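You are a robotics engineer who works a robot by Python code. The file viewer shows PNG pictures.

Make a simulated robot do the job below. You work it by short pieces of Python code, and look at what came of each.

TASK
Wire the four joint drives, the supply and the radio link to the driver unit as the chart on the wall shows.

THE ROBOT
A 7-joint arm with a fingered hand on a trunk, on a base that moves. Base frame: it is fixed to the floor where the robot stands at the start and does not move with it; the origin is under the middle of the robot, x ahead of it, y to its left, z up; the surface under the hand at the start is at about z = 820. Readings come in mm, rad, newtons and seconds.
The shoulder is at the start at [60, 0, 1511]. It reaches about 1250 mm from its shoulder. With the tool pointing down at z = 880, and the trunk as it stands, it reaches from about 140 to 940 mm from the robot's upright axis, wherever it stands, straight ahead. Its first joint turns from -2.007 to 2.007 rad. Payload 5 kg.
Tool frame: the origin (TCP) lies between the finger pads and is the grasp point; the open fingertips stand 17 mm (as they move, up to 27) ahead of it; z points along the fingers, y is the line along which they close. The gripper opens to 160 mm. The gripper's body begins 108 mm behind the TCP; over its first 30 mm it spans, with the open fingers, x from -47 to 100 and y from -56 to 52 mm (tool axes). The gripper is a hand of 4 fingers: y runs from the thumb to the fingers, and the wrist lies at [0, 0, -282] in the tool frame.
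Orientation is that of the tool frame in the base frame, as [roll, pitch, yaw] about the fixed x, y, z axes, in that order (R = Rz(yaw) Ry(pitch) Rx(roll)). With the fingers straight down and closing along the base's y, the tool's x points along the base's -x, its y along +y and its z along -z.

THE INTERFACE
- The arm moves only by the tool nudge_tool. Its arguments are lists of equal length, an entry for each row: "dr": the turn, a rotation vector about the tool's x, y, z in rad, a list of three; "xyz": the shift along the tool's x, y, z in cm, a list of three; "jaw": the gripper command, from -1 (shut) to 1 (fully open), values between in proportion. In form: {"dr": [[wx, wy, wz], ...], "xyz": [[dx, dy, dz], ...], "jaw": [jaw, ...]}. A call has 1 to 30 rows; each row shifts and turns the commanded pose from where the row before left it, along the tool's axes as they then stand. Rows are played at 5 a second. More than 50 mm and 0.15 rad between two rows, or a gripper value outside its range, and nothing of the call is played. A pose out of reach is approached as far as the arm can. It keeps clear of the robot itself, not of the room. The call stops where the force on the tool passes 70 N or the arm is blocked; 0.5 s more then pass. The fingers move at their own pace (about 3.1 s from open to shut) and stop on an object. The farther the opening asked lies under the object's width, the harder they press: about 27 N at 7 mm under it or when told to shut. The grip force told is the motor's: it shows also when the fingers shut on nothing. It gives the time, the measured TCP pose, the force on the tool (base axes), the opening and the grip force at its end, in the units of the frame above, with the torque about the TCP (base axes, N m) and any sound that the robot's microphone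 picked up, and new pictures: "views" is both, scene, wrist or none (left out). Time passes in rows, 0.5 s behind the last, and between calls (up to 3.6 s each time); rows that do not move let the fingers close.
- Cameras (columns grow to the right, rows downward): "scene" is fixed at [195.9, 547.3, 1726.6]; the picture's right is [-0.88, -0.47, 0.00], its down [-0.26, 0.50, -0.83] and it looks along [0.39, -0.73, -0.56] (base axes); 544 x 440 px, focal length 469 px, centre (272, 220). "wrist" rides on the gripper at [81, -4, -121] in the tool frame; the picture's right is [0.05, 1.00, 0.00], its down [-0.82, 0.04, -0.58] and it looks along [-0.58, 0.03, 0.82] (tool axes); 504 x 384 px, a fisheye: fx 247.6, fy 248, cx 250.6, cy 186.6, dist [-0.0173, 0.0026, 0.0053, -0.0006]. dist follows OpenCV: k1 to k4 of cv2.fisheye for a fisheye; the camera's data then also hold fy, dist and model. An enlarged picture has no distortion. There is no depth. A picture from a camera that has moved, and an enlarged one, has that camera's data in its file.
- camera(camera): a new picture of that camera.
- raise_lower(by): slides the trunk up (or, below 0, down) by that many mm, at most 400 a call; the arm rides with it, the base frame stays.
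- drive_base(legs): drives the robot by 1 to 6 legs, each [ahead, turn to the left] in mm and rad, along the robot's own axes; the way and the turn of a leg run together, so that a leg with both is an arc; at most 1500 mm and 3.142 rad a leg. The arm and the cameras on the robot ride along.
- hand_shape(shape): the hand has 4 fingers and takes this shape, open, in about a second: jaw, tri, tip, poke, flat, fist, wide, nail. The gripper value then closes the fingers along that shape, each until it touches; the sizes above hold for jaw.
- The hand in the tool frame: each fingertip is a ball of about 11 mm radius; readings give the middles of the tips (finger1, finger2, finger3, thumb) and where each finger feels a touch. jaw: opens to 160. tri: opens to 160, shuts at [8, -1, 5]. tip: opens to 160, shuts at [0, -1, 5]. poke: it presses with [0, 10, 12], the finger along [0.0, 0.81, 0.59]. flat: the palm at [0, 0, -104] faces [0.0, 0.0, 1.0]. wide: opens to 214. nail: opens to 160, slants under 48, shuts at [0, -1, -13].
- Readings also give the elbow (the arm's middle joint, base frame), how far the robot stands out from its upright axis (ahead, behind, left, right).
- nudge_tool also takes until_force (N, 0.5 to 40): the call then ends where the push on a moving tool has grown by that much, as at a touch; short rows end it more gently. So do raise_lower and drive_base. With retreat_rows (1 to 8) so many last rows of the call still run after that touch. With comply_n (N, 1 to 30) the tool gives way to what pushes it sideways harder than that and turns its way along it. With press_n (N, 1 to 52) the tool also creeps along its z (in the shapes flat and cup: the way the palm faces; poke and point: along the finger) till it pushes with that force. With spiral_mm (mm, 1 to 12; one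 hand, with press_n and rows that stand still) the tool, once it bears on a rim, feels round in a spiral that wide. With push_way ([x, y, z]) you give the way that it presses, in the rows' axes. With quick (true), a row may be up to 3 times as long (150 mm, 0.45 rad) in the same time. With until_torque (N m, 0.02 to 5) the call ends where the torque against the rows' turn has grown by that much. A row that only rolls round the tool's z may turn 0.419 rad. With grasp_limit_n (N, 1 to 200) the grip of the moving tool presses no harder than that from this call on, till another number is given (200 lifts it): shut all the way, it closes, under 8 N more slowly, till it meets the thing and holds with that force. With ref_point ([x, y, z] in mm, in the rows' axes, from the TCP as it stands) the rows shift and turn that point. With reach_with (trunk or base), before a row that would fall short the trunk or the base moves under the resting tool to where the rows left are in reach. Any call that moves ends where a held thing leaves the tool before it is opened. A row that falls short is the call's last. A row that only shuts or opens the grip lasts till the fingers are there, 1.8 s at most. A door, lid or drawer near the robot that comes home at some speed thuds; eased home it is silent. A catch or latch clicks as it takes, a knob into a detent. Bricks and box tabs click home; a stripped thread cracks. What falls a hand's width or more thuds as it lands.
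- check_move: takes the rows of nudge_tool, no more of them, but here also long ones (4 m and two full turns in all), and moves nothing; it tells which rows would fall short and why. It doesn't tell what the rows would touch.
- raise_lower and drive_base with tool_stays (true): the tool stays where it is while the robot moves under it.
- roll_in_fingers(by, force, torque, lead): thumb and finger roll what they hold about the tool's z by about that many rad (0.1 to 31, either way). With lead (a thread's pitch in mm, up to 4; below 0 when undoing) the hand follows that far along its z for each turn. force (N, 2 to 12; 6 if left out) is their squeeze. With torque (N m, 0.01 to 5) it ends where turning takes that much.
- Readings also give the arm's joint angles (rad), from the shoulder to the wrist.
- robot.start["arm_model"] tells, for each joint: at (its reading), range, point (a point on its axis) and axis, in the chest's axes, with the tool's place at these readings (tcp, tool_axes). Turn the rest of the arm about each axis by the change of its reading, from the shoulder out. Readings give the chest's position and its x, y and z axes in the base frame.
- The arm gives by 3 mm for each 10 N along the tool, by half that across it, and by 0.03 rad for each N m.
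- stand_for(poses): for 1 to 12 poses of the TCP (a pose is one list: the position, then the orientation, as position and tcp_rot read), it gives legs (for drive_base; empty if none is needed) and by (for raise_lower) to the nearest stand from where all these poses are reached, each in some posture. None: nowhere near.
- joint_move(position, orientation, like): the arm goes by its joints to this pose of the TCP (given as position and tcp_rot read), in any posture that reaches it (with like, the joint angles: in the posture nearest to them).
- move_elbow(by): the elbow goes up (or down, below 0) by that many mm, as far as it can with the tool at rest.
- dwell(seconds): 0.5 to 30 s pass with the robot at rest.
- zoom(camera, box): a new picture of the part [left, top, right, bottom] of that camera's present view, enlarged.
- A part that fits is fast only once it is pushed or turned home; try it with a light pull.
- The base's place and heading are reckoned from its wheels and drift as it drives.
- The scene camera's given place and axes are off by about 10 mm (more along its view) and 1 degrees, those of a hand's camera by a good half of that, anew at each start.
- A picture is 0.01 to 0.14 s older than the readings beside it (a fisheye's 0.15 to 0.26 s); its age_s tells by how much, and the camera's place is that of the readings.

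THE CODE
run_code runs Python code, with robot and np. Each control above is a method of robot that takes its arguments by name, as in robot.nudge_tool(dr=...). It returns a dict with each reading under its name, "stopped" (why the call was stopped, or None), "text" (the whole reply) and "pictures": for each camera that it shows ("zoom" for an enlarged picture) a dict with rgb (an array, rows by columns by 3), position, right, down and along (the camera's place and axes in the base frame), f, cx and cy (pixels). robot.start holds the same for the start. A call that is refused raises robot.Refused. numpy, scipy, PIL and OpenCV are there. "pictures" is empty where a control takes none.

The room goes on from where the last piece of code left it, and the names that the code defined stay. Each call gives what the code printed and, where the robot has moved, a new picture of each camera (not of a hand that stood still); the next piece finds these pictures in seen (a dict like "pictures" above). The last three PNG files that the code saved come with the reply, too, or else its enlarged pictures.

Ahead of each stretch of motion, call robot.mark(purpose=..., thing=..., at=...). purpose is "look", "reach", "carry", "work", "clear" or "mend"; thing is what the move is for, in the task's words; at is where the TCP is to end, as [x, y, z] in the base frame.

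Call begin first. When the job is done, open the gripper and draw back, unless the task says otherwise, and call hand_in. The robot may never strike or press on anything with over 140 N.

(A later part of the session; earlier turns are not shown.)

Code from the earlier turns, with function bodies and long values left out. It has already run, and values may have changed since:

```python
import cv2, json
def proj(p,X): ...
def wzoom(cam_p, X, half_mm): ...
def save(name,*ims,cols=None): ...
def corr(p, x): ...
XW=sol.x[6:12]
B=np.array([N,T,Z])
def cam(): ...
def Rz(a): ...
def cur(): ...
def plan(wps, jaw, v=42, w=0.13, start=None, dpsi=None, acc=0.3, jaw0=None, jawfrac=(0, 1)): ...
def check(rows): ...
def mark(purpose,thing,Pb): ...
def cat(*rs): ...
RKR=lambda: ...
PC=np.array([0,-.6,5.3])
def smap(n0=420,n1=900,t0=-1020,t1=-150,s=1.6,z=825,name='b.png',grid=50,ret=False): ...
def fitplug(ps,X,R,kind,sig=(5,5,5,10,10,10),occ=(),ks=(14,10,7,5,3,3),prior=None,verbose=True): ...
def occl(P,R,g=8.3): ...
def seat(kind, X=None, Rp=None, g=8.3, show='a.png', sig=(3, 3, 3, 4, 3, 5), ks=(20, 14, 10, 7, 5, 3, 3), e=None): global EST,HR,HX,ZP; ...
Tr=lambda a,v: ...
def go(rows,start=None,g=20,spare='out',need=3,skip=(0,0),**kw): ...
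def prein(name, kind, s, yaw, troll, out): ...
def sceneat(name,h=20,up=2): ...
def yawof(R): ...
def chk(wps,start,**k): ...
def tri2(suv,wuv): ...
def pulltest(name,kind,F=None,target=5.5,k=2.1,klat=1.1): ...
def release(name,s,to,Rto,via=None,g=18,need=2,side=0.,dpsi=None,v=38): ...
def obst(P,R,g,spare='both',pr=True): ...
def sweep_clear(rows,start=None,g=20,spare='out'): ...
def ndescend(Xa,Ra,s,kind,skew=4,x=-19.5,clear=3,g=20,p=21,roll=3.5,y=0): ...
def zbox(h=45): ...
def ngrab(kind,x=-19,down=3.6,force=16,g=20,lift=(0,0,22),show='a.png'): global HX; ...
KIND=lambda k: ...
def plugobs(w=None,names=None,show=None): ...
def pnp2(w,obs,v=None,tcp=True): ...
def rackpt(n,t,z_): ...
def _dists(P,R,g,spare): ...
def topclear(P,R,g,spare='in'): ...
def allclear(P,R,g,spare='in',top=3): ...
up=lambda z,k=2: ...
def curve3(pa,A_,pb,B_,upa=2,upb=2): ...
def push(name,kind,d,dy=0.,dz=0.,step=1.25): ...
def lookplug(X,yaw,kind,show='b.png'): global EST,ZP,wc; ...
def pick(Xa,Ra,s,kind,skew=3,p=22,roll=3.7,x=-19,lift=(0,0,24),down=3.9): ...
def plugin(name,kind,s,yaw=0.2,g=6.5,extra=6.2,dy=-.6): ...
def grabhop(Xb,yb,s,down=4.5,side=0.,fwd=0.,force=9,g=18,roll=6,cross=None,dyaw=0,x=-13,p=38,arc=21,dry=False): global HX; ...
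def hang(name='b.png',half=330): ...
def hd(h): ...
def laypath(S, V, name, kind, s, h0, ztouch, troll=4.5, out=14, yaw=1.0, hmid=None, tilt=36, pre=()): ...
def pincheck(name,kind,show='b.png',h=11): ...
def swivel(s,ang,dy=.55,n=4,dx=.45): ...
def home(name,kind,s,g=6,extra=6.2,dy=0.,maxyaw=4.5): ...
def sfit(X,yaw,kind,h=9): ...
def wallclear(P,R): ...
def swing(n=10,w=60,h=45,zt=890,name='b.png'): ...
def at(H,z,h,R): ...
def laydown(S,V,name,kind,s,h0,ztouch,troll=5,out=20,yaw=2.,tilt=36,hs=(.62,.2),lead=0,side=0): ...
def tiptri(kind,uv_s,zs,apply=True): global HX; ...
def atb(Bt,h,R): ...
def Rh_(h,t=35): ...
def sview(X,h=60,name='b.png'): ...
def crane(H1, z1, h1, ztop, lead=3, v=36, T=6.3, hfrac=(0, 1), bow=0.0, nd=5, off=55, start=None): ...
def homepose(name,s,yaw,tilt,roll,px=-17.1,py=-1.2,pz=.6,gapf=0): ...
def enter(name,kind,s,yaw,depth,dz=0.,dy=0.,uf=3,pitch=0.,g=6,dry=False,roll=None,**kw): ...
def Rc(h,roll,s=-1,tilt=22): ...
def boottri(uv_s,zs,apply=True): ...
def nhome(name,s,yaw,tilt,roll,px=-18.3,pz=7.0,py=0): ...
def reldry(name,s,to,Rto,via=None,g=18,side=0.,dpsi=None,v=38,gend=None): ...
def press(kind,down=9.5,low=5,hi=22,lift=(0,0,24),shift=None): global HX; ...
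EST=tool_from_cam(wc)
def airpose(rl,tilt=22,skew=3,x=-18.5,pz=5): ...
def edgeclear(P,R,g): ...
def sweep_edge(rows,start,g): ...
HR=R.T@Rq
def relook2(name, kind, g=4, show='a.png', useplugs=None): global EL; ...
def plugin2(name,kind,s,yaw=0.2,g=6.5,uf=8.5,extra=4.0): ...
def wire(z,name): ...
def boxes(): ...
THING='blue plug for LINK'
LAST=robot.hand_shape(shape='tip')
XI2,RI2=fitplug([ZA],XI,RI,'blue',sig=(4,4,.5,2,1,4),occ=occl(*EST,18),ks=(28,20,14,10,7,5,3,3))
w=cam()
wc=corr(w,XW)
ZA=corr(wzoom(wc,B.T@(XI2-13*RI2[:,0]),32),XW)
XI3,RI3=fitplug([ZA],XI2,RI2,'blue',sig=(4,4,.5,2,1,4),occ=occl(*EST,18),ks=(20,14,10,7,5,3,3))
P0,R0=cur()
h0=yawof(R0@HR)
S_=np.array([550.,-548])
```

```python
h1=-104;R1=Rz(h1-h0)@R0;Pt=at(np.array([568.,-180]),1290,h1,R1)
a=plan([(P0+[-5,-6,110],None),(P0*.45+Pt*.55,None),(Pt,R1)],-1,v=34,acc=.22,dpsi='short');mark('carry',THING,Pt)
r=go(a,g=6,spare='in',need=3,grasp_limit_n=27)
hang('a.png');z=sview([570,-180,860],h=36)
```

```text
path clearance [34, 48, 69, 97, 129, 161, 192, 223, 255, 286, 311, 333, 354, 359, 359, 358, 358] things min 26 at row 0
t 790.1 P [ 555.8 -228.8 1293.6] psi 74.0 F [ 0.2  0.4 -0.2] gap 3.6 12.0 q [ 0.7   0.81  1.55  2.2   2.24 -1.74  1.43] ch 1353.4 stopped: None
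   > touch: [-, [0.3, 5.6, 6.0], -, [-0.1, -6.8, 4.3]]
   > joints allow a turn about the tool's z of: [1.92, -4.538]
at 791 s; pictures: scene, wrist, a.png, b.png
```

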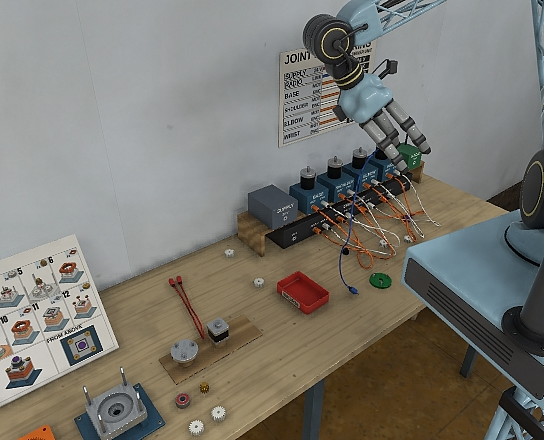

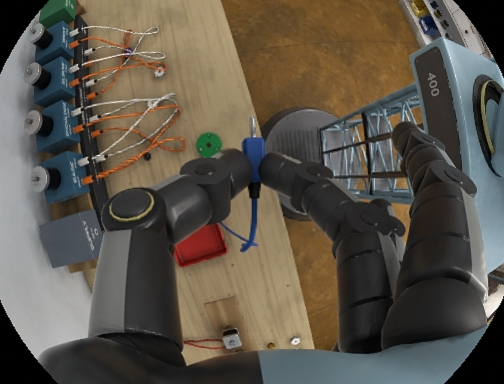

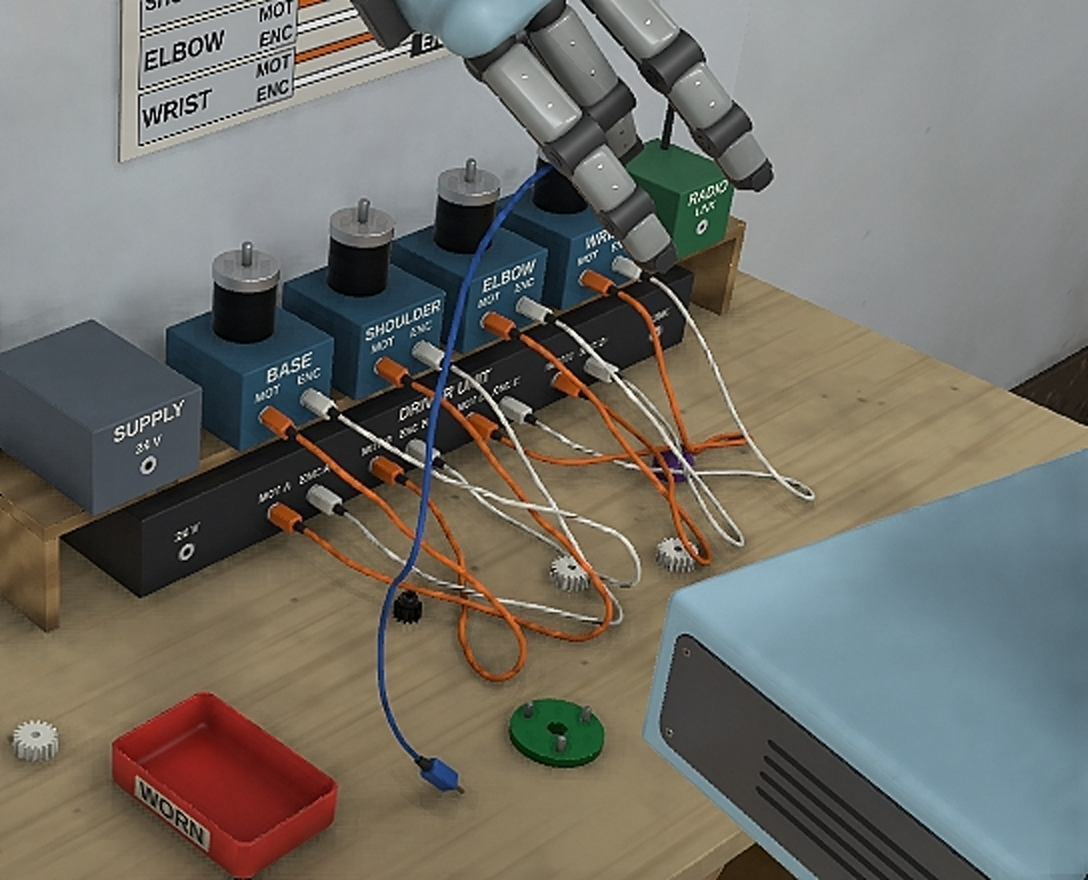

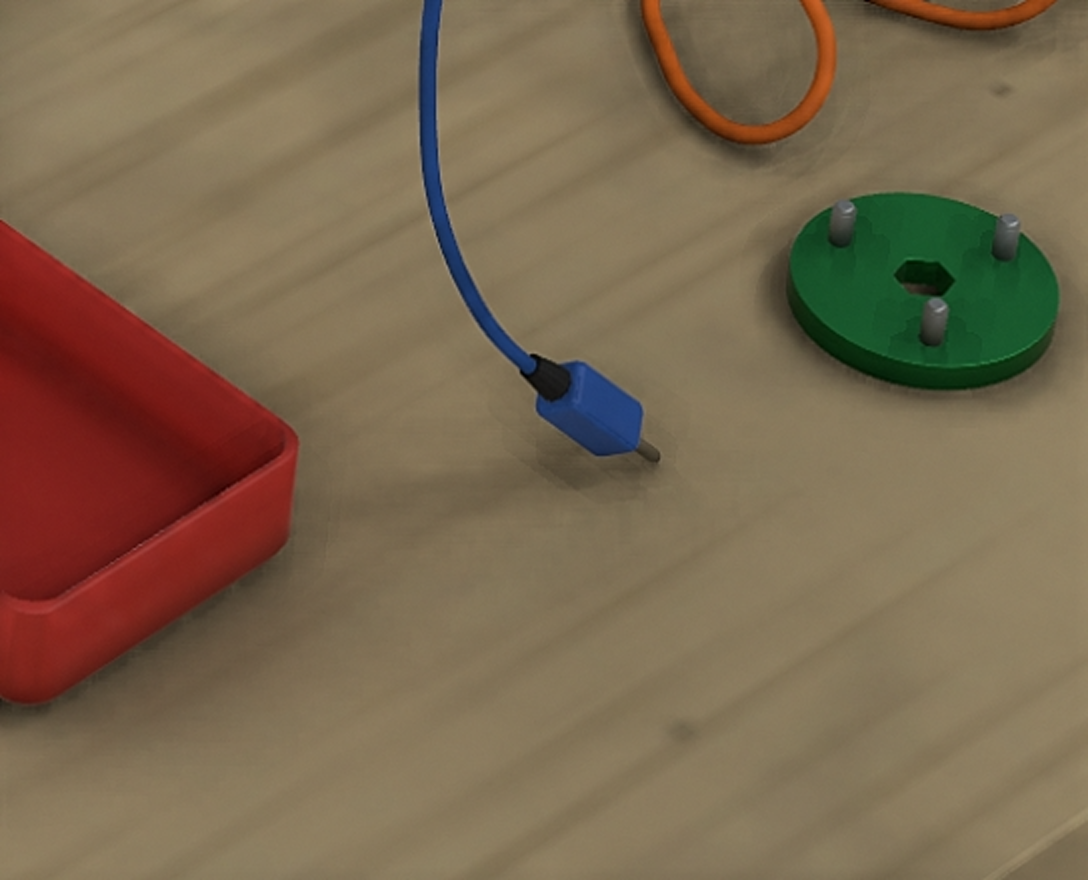

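```python
p=robot.camera(camera='scene')['pictures']['scene'];save('a.png',up(p))
z=hang('b.png')
smap(name='c.png')
print(cur()[0],LAST['joints'] if 'joints' in LAST else LAST.keys())
```

```text
[ 555.8 -228.8 1293.6] dict_keys(['stopped', 'text', 't', 'position', 'tcp_rot', 'force', 'ft_torque', 'finger_gap', 'finger_force', 'shape', 'fingertips', 'touch', 'joint angles', 'elbow', "joints allow a turn about the tool's z of", 'trunk travel left (down, up)', 'robot x, y, heading', 'stands out', 'chest position', 'chest axes', 'pictures'])
at 791 s; pictures: a.png, b.png, c.png
```

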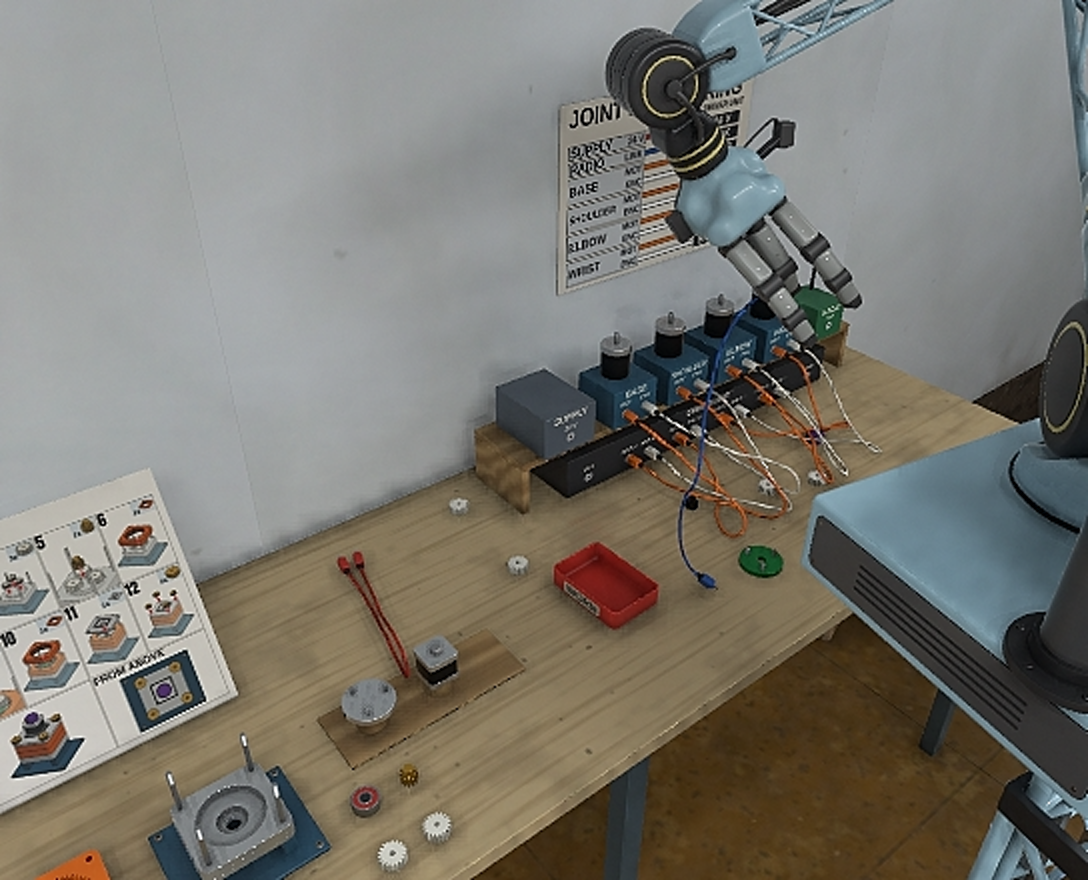

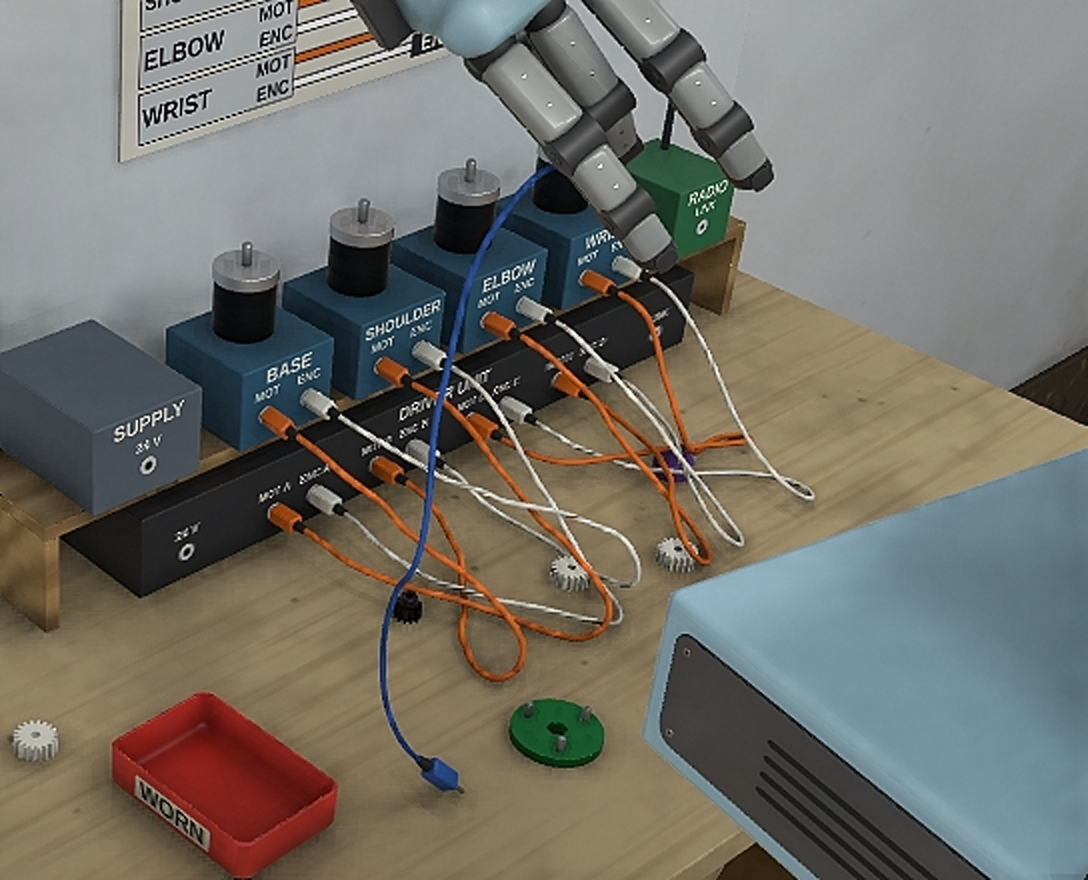

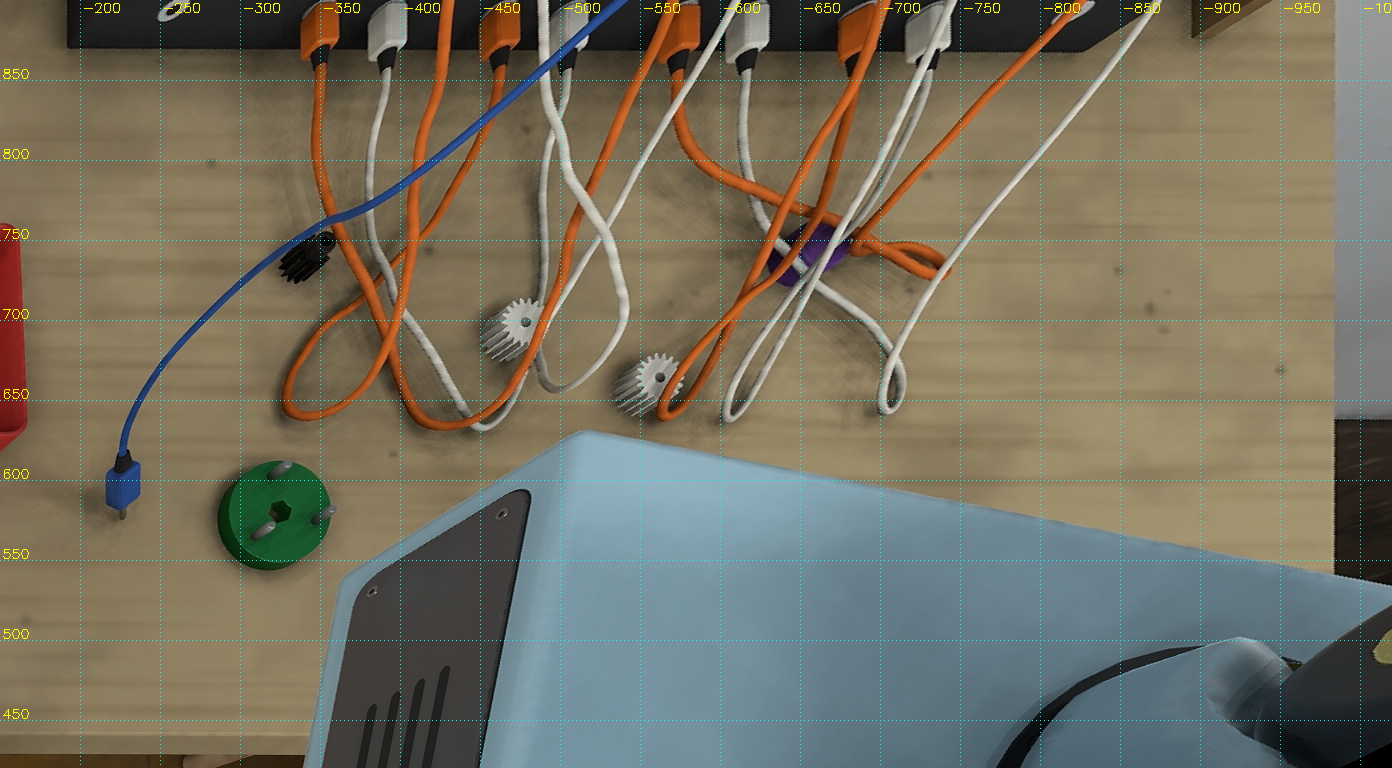

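```python
P0,R0=cur();H0=P0+R0@PC-55*hd(yawof(R0@HR));print('hang',H0,yawof(R0@HR))
rows,e=crane((552,-530),1362,-80,1402,lead=4,v=30)
print(e[0]);c_=check(rows)
w=cam();save('a.png',up(w))
```

```text
hang [ 568.6 -178.4 1289.2] -104.17673159816665
23 rows, max step 28 mm 0.033 rad
[ 561.1 -581.2 1366.4]
23 rows: every row is in reach
fingertips at the last pose, as now bent (base frame): [[176.0, -759.0, 1390.0], [261.0, -761.0, 1363.0], [188.0, -710.0, 1357.0], [284.0, -767.0, 1363.0]]
at 791 s; pictures: scene, wrist, a.png
```

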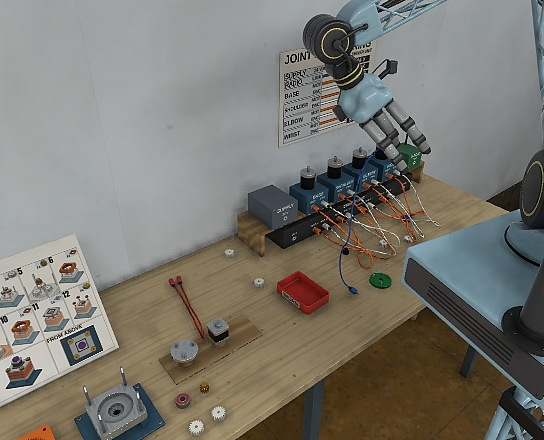

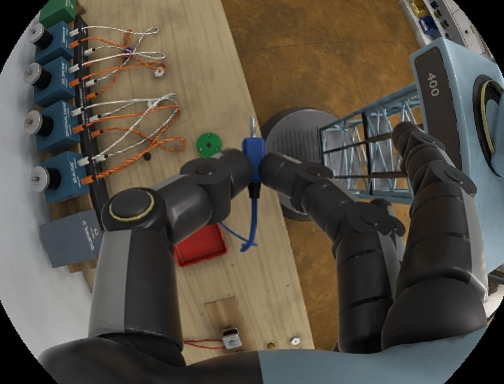

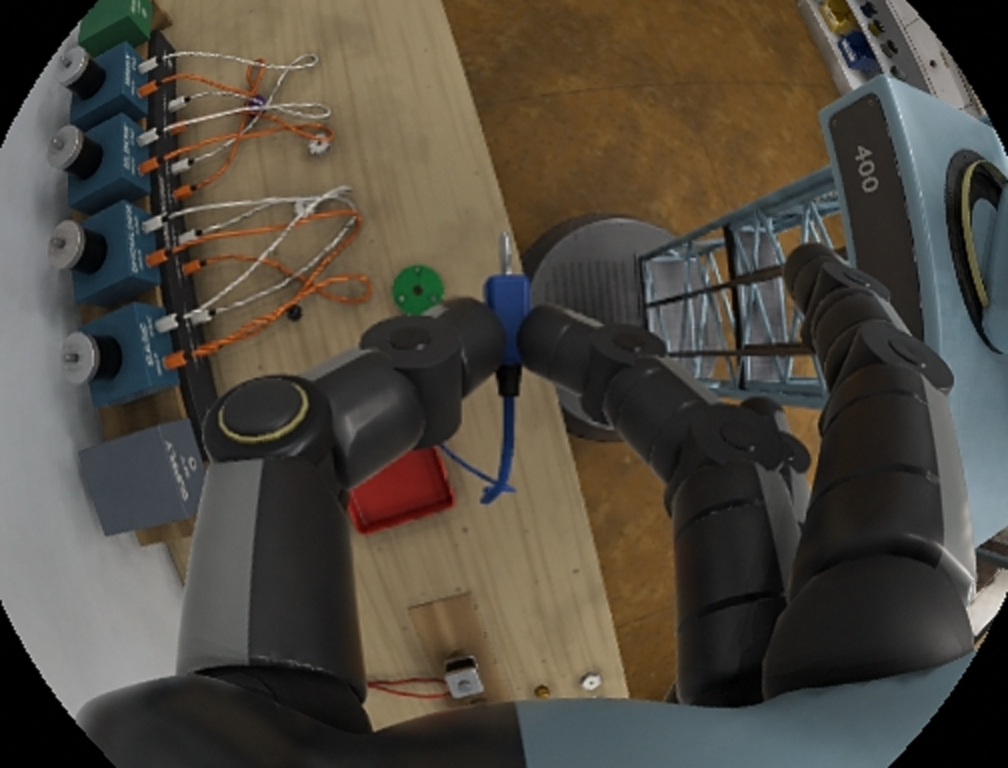

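```python
P0,R0=cur();mark('carry',THING,P0+[0,0,105])
R1=Rz(10)@R0
rows=plan([(at(H0+[-6,-18,0],1400,-94,R1),R1)],-1,v=20,w=.05,acc=.25)
r=go(rows)
S=swing(n=10,name='b.png');z=hang('a.png')
w=cam();save('c.png',up(w))
```

```text
path clearance [358, 359, 362, 366, 370, 374, 377, 379, 379] things min 430 at row 0
t 793.0 P [ 559.6 -249.1 1403.9] psi 83.8 F [ 0.1 -0.2  0.1] gap 3.4 11.8 q [ 0.93  0.56  1.73  2.14  2.31 -1.74  1.03] ch 1353.4 stopped: None
   > touch: [-, [-0.1, 5.7, 4.9], -, [-0.1, -7.3, 4.2]]
   > joints allow a turn about the tool's z of: [2.269, -4.189]
hang line [ 563.6 -197.2 1400.3] [188.2 191. ]
at 801 s; pictures: scene, wrist, b.png, a.png, c.png
```

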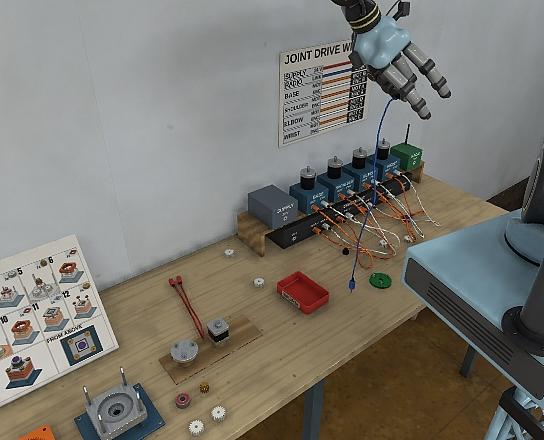

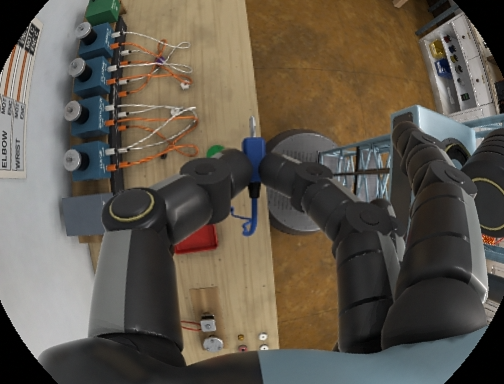

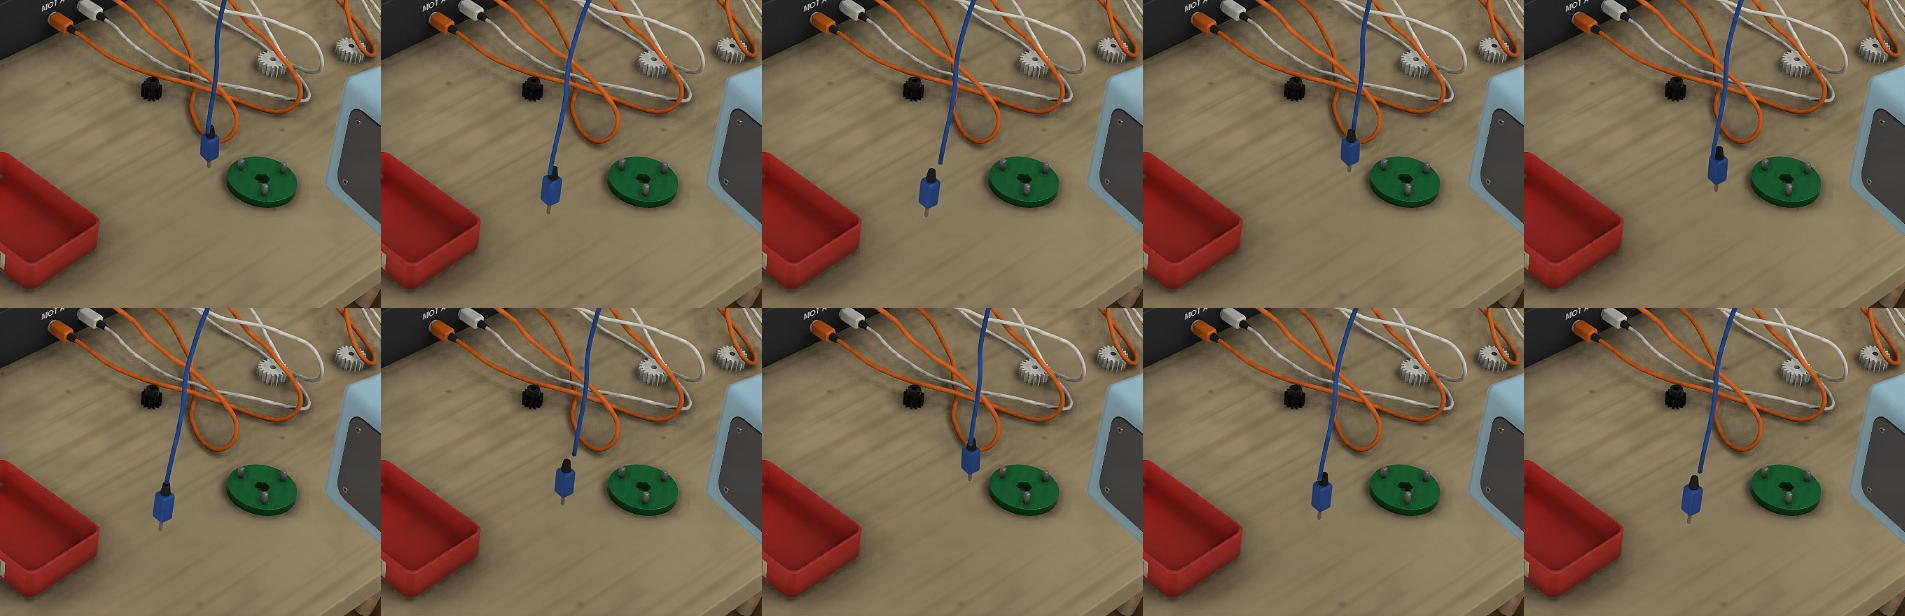

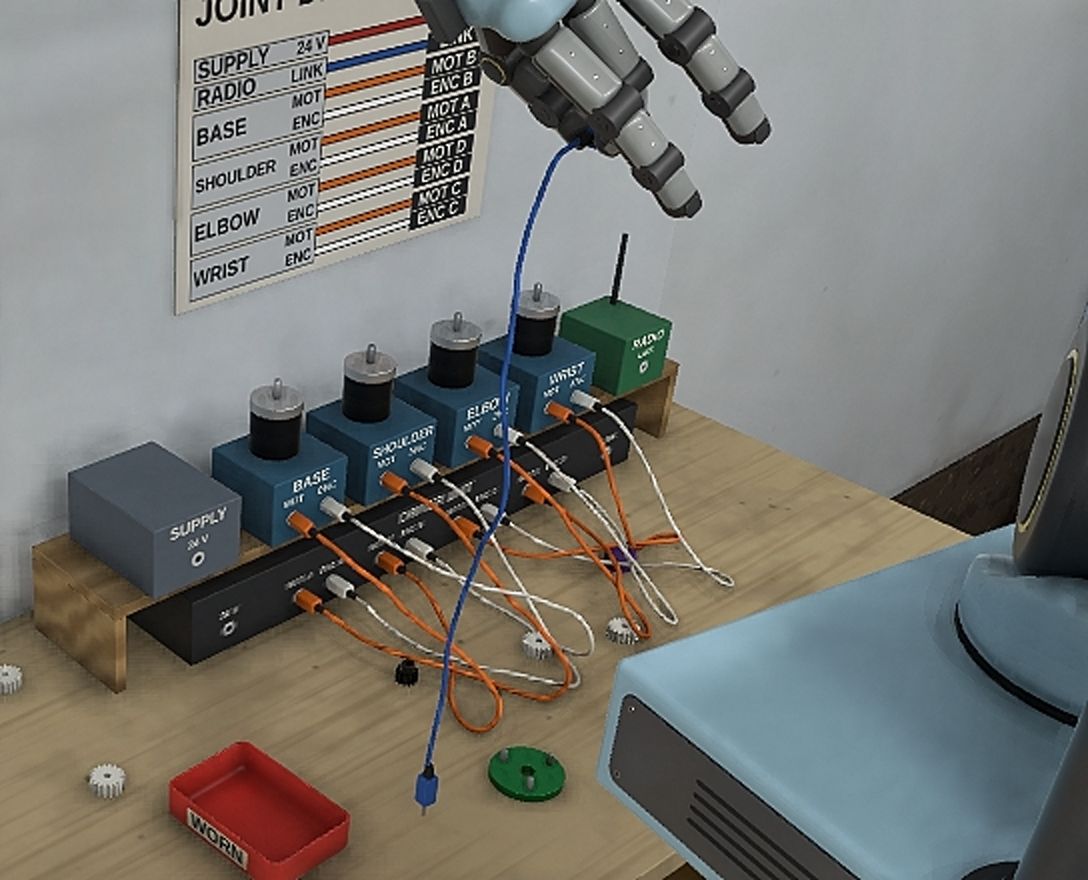

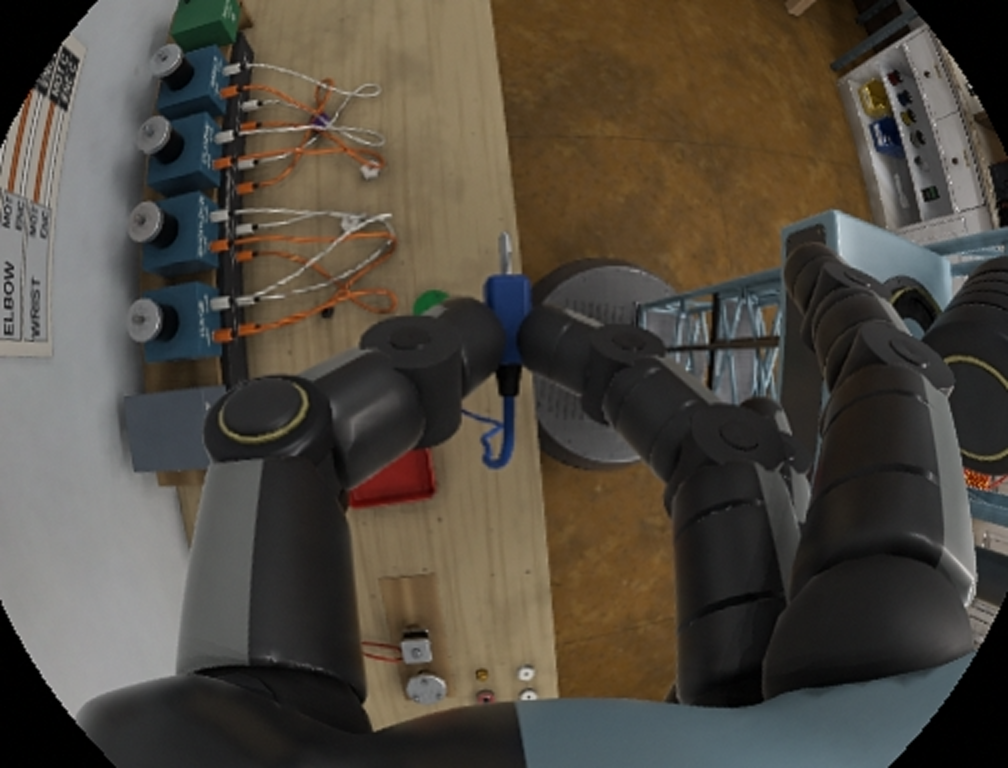

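```python
rows,e=crane((553,-548),1358,-80,1400,lead=0,v=30,nd=6)
mark('carry',THING,e[0]);r=go(rows)
def under(n=10,half=130,name='b.png',z=845):
    P,R=cur();H=P+R@PC-55*(R@HR)[:,0];ims=[]
    wc=corr(cam(),XW)
    for i in range(n):
        zz=corr(wzoom(wc,B.T@np.r_[H[:2],z],half),XW);im=zz['rgb'].copy();q=proj(zz,B.T@np.r_[H[:2],z]);cv2.drawMarker(im,(int(q[0]),int(q[1])),(0,255,0),0,11);ims.append(cv2.resize(im,None,fx=.75,fy=.75))
    save(name,*ims,cols=5);print('hang',H)
under()
```

```text
18 rows, max step 30 mm 0.021 rad
path clearance [379, 379, 380, 382, 384, 387, 390, 393, 394, 394, 394, 395, 395, 395, 395, 396, 396, 396] things min 510 at row 17
t 805.9 P [ 564.1 -598.8 1362.4] psi 98.3 F [-0.8  0.4 -0.4] gap 5.0 12.2 q [ 1.55  0.88  1.76  2.17  1.71 -1.61  0.33] ch 1355.7 stopped: None
   > touch: [-, [-0.4, 5.0, 5.5], -, [-0.3, -8.6, 3.2]]
   > joints allow a turn about the tool's z of: [2.793, -3.316]
hang [ 554.9 -547.6 1358.7]
at 807 s; pictures: scene, wrist, b.png
```

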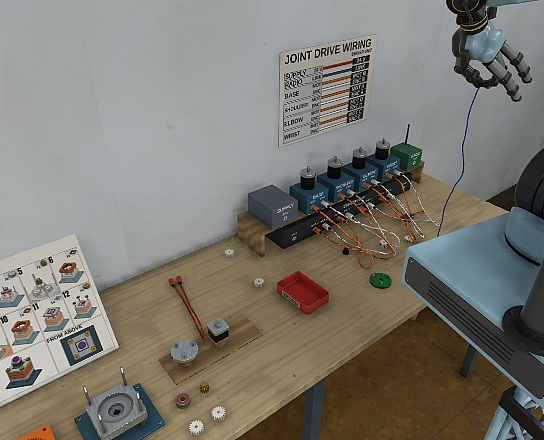

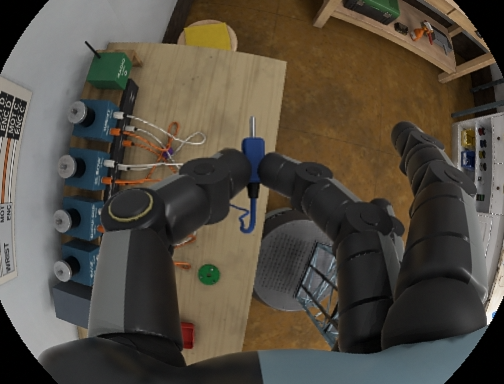

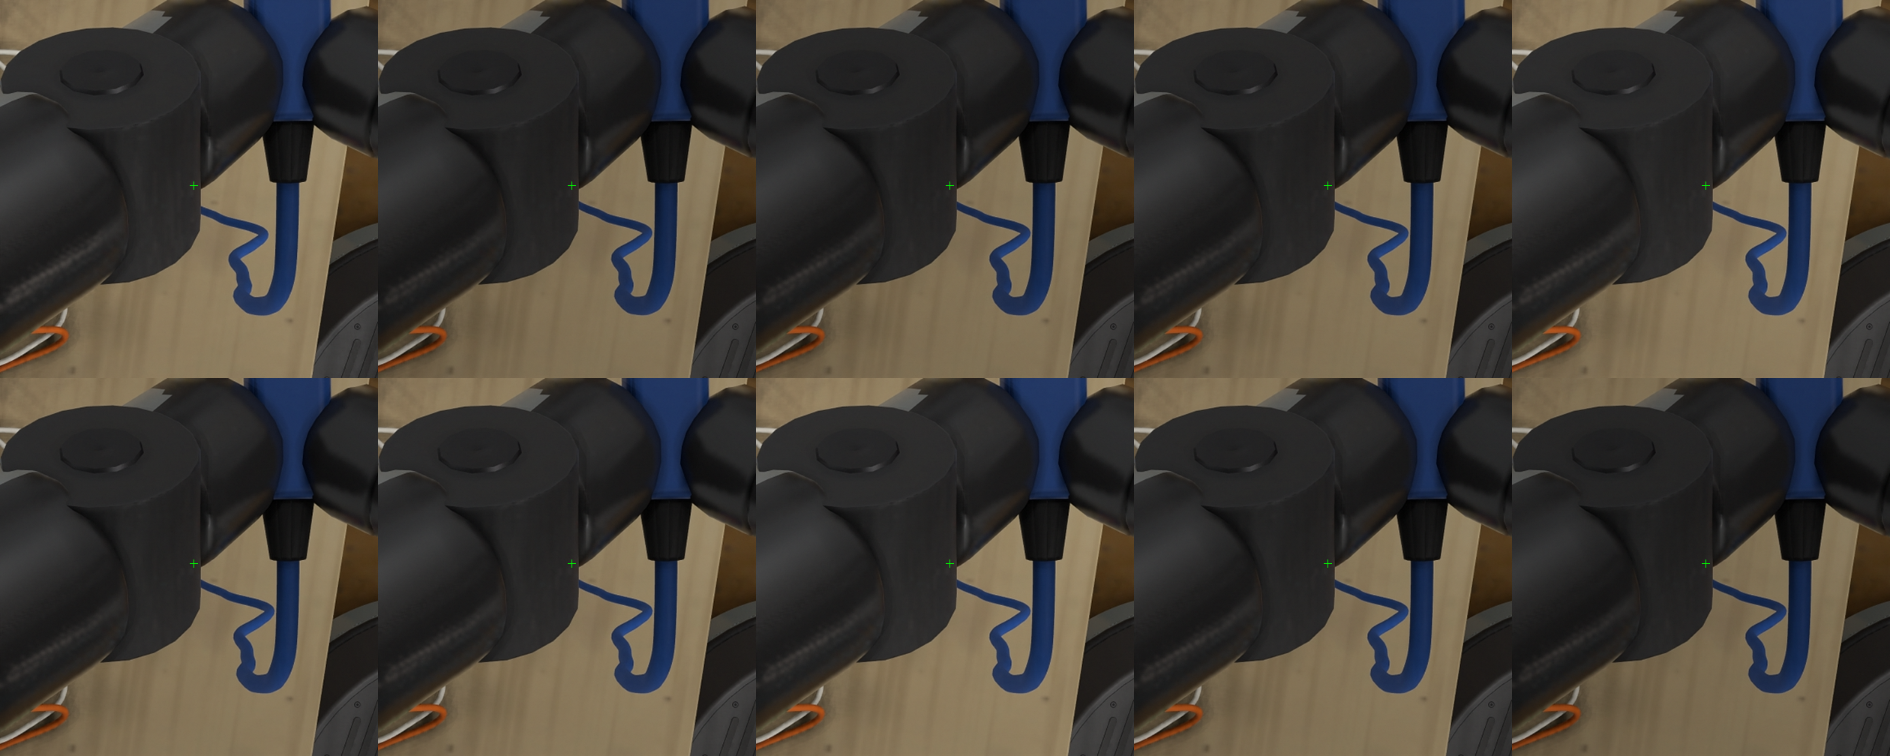

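```python
z=hang('a.png');S=swing(n=10,name='b.png',zt=900)
w=cam();wc=corr(w,XW);zz=corr(wzoom(wc,B.T@np.array([560,-560,830.]),200),XW);im=up(zz)
for n_ in(500,550,600,650):
  for t_ in(-450,-500,-550,-600,-650):
    q=proj(zz,B.T@np.array([n_,t_,822.]))*2;cv2.drawMarker(im,(int(q[0]),int(q[1])),(0,255,0),0,7);cv2.putText(im,'%d,%d'%(n_,t_),(int(q[0])+3,int(q[1])-3),0,.35,(255,255,0))
save('c.png',im)
```

```text
hang line [ 554.9 -547.6 1358.7] [182.9 189.5]
at 807 s; pictures: a.png, b.png, c.png
```

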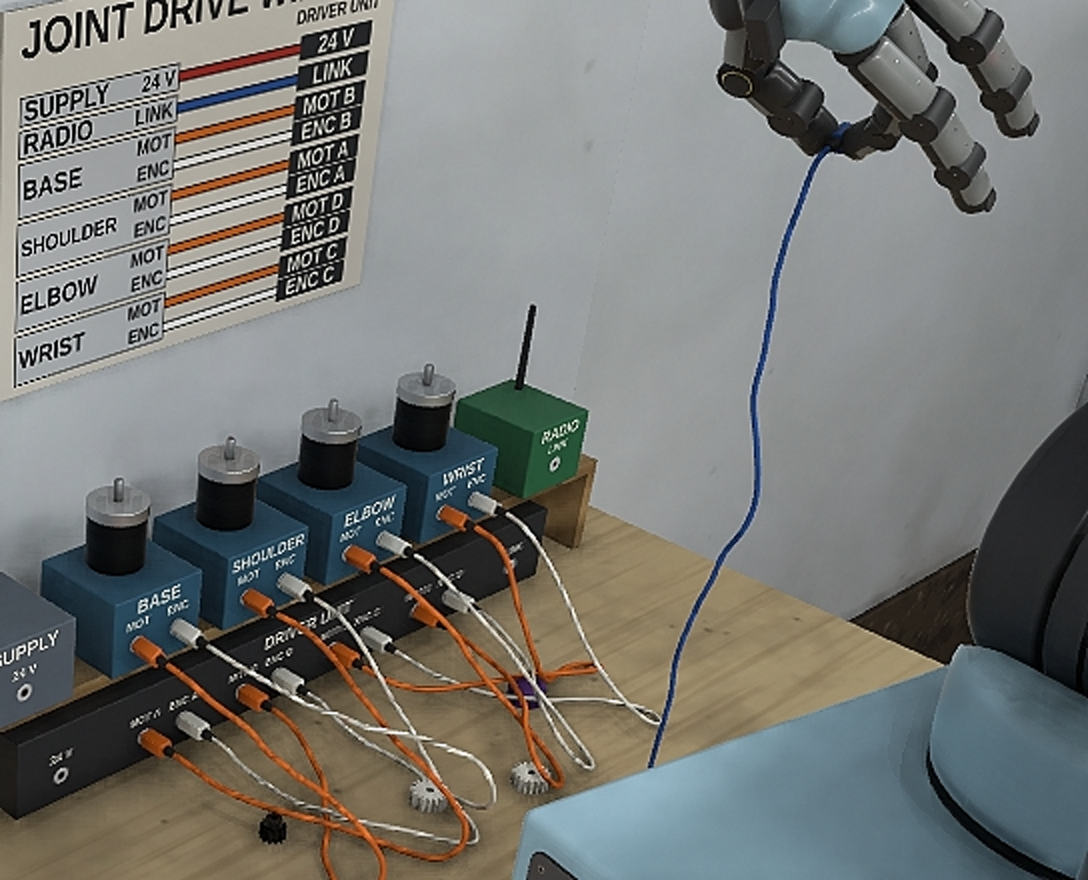

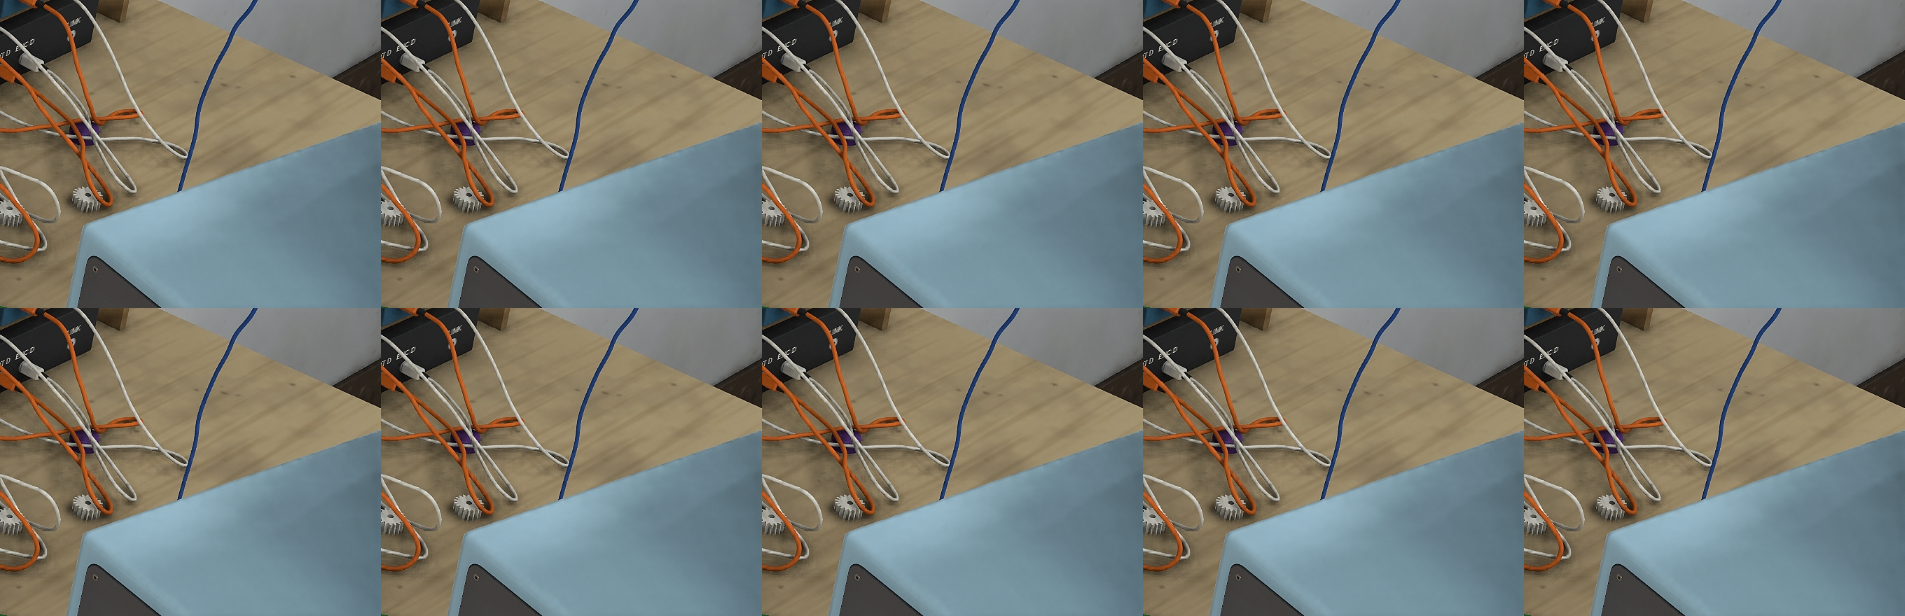

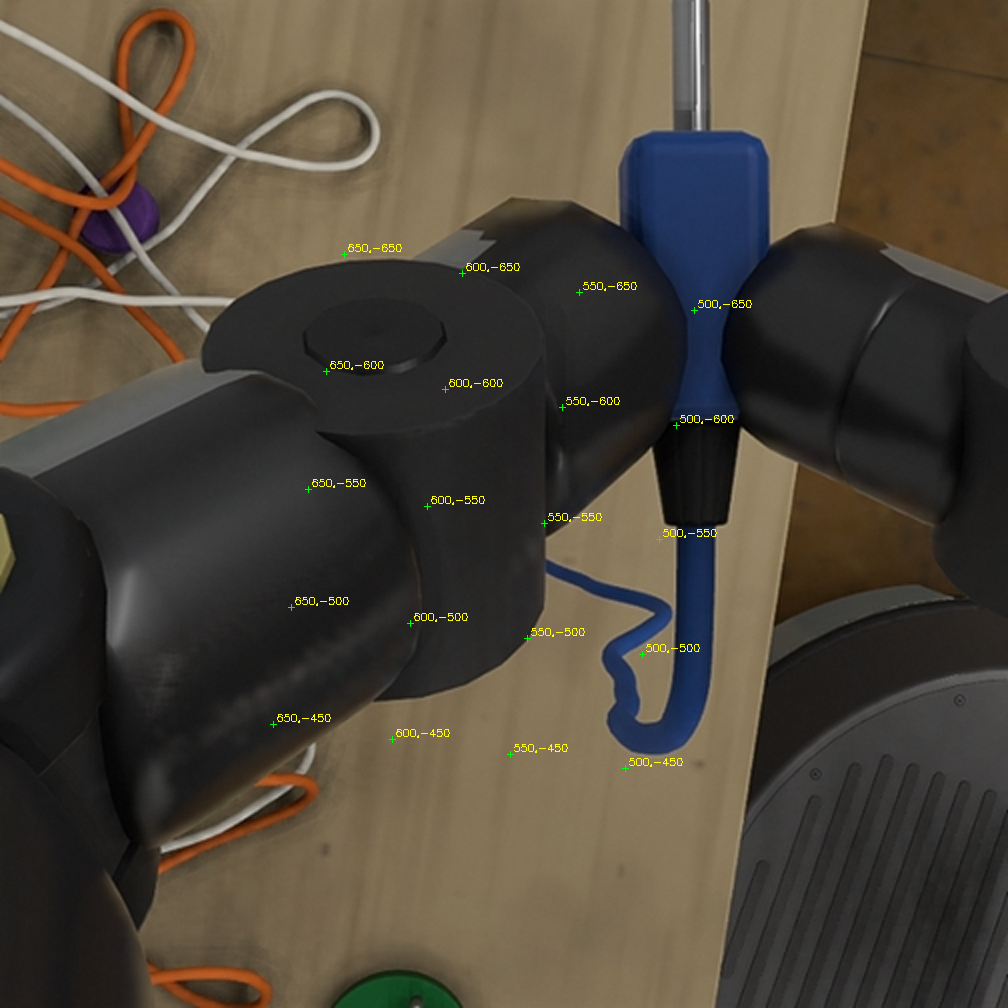

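```python
X,Rp=seat('blue',g=4,show='a.png')
rows,Pt=laydown((556,-548),(595,-800),'lL','blue',-1,-80,1362,troll=6,out=20,yaw=1,tilt=35,lead=8)
m=sweep_clear(rows,None,5,'in');check(rows)
Pt,Rt=prein('lL','blue',-1,1,6,-13.4);print(allclear(Pt,Rt,5,'in',top=5))
for yw in(0,1,2):
  for tr in(4,5,6,7):
    Pt,Rt=prein('lL','blue',-1,yw,tr,-13.4);print(yw,tr,allclear(Pt,Rt,5,'in',top=4))
```

```text
plug [ 568.  -618.2 1358.6] rpy [ -2.1  -3.  -80.3] | pinch in plug axes [-18.1   0.    0.9] tool y in plug axes (skew,roll) 3.0 3.6 tilt 31.2 | tool [ 564.5 -597.4 1362.9]
[[577, -676, 1321], [589, -755, 1268], [603, -844, 1171], [628, -880, 1076], [700, -843, 969], [765, -807, 909], [805, -789, 862], [817, -789, 850]]
path clearance [396, 394, 392, 388, 385, 382, 374, 363, 352, 341, 331, 322, 313, 304, 294, 278, 260, 242, 223, 204, 186, 170, 156, 140, 124, 108, 96, 86, 76, 63, 48, 33, 20, 12, 8] things min 82 at row 33
35 rows: every row is in reach
fingertips at the last pose, as now bent (base frame): [[400.0, -1147.0, 869.0], [416.0, -1064.0, 845.0], [353.0, -1127.0, 838.0], [426.0, -1042.0, 845.0]]
thnail/driver 3.6, th/driver 5.4, f2nail/driver 6.7, thnail/table 7.7, sparenail/table 8.1
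0 4 thnail/driver 3.9, sparenail/table 4.6, th/driver 5.7, f2nail/driver 6.5
0 5 thnail/driver 3.9, th/driver 5.7, sparenail/table 6.4, f2nail/driver 6.5
0 6 thnail/driver 3.9, th/driver 5.7, f2nail/driver 6.5, thnail/table 7.7
0 7 thnail/driver 3.9, th/driver 5.7, f2nail/driver 6.5, thnail/table 7.5
1 4 thnail/driver 3.6, sparenail/table 4.6, th/driver 5.4, f2nail/driver 6.7
1 5 thnail/driver 3.6, th/driver 5.4, sparenail/table 6.4, f2nail/driver 6.7
1 6 thnail/driver 3.6, th/driver 5.4, f2nail/driver 6.7, thnail/table 7.7
1 7 thnail/driver 3.6, th/driver 5.4, f2nail/driver 6.7, thnail/table 7.5
2 4 thnail/driver 3.4, sparenail/table 4.6, th/driver 5.1, f2nail/driver 6.9
2 5 thnail/driver 3.4, th/driver 5.1, sparenail/table 6.4, f2nail/driver 6.9
2 6 thnail/driver 3.4, th/driver 5.1, f2nail/driver 6.9, thnail/table 7.7
2 7 thnail/driver 3.4, th/driver 5.1, f2nail/driver 6.9, thnail/table 7.5
at 807 s; pictures: scene, wrist, a.png
```

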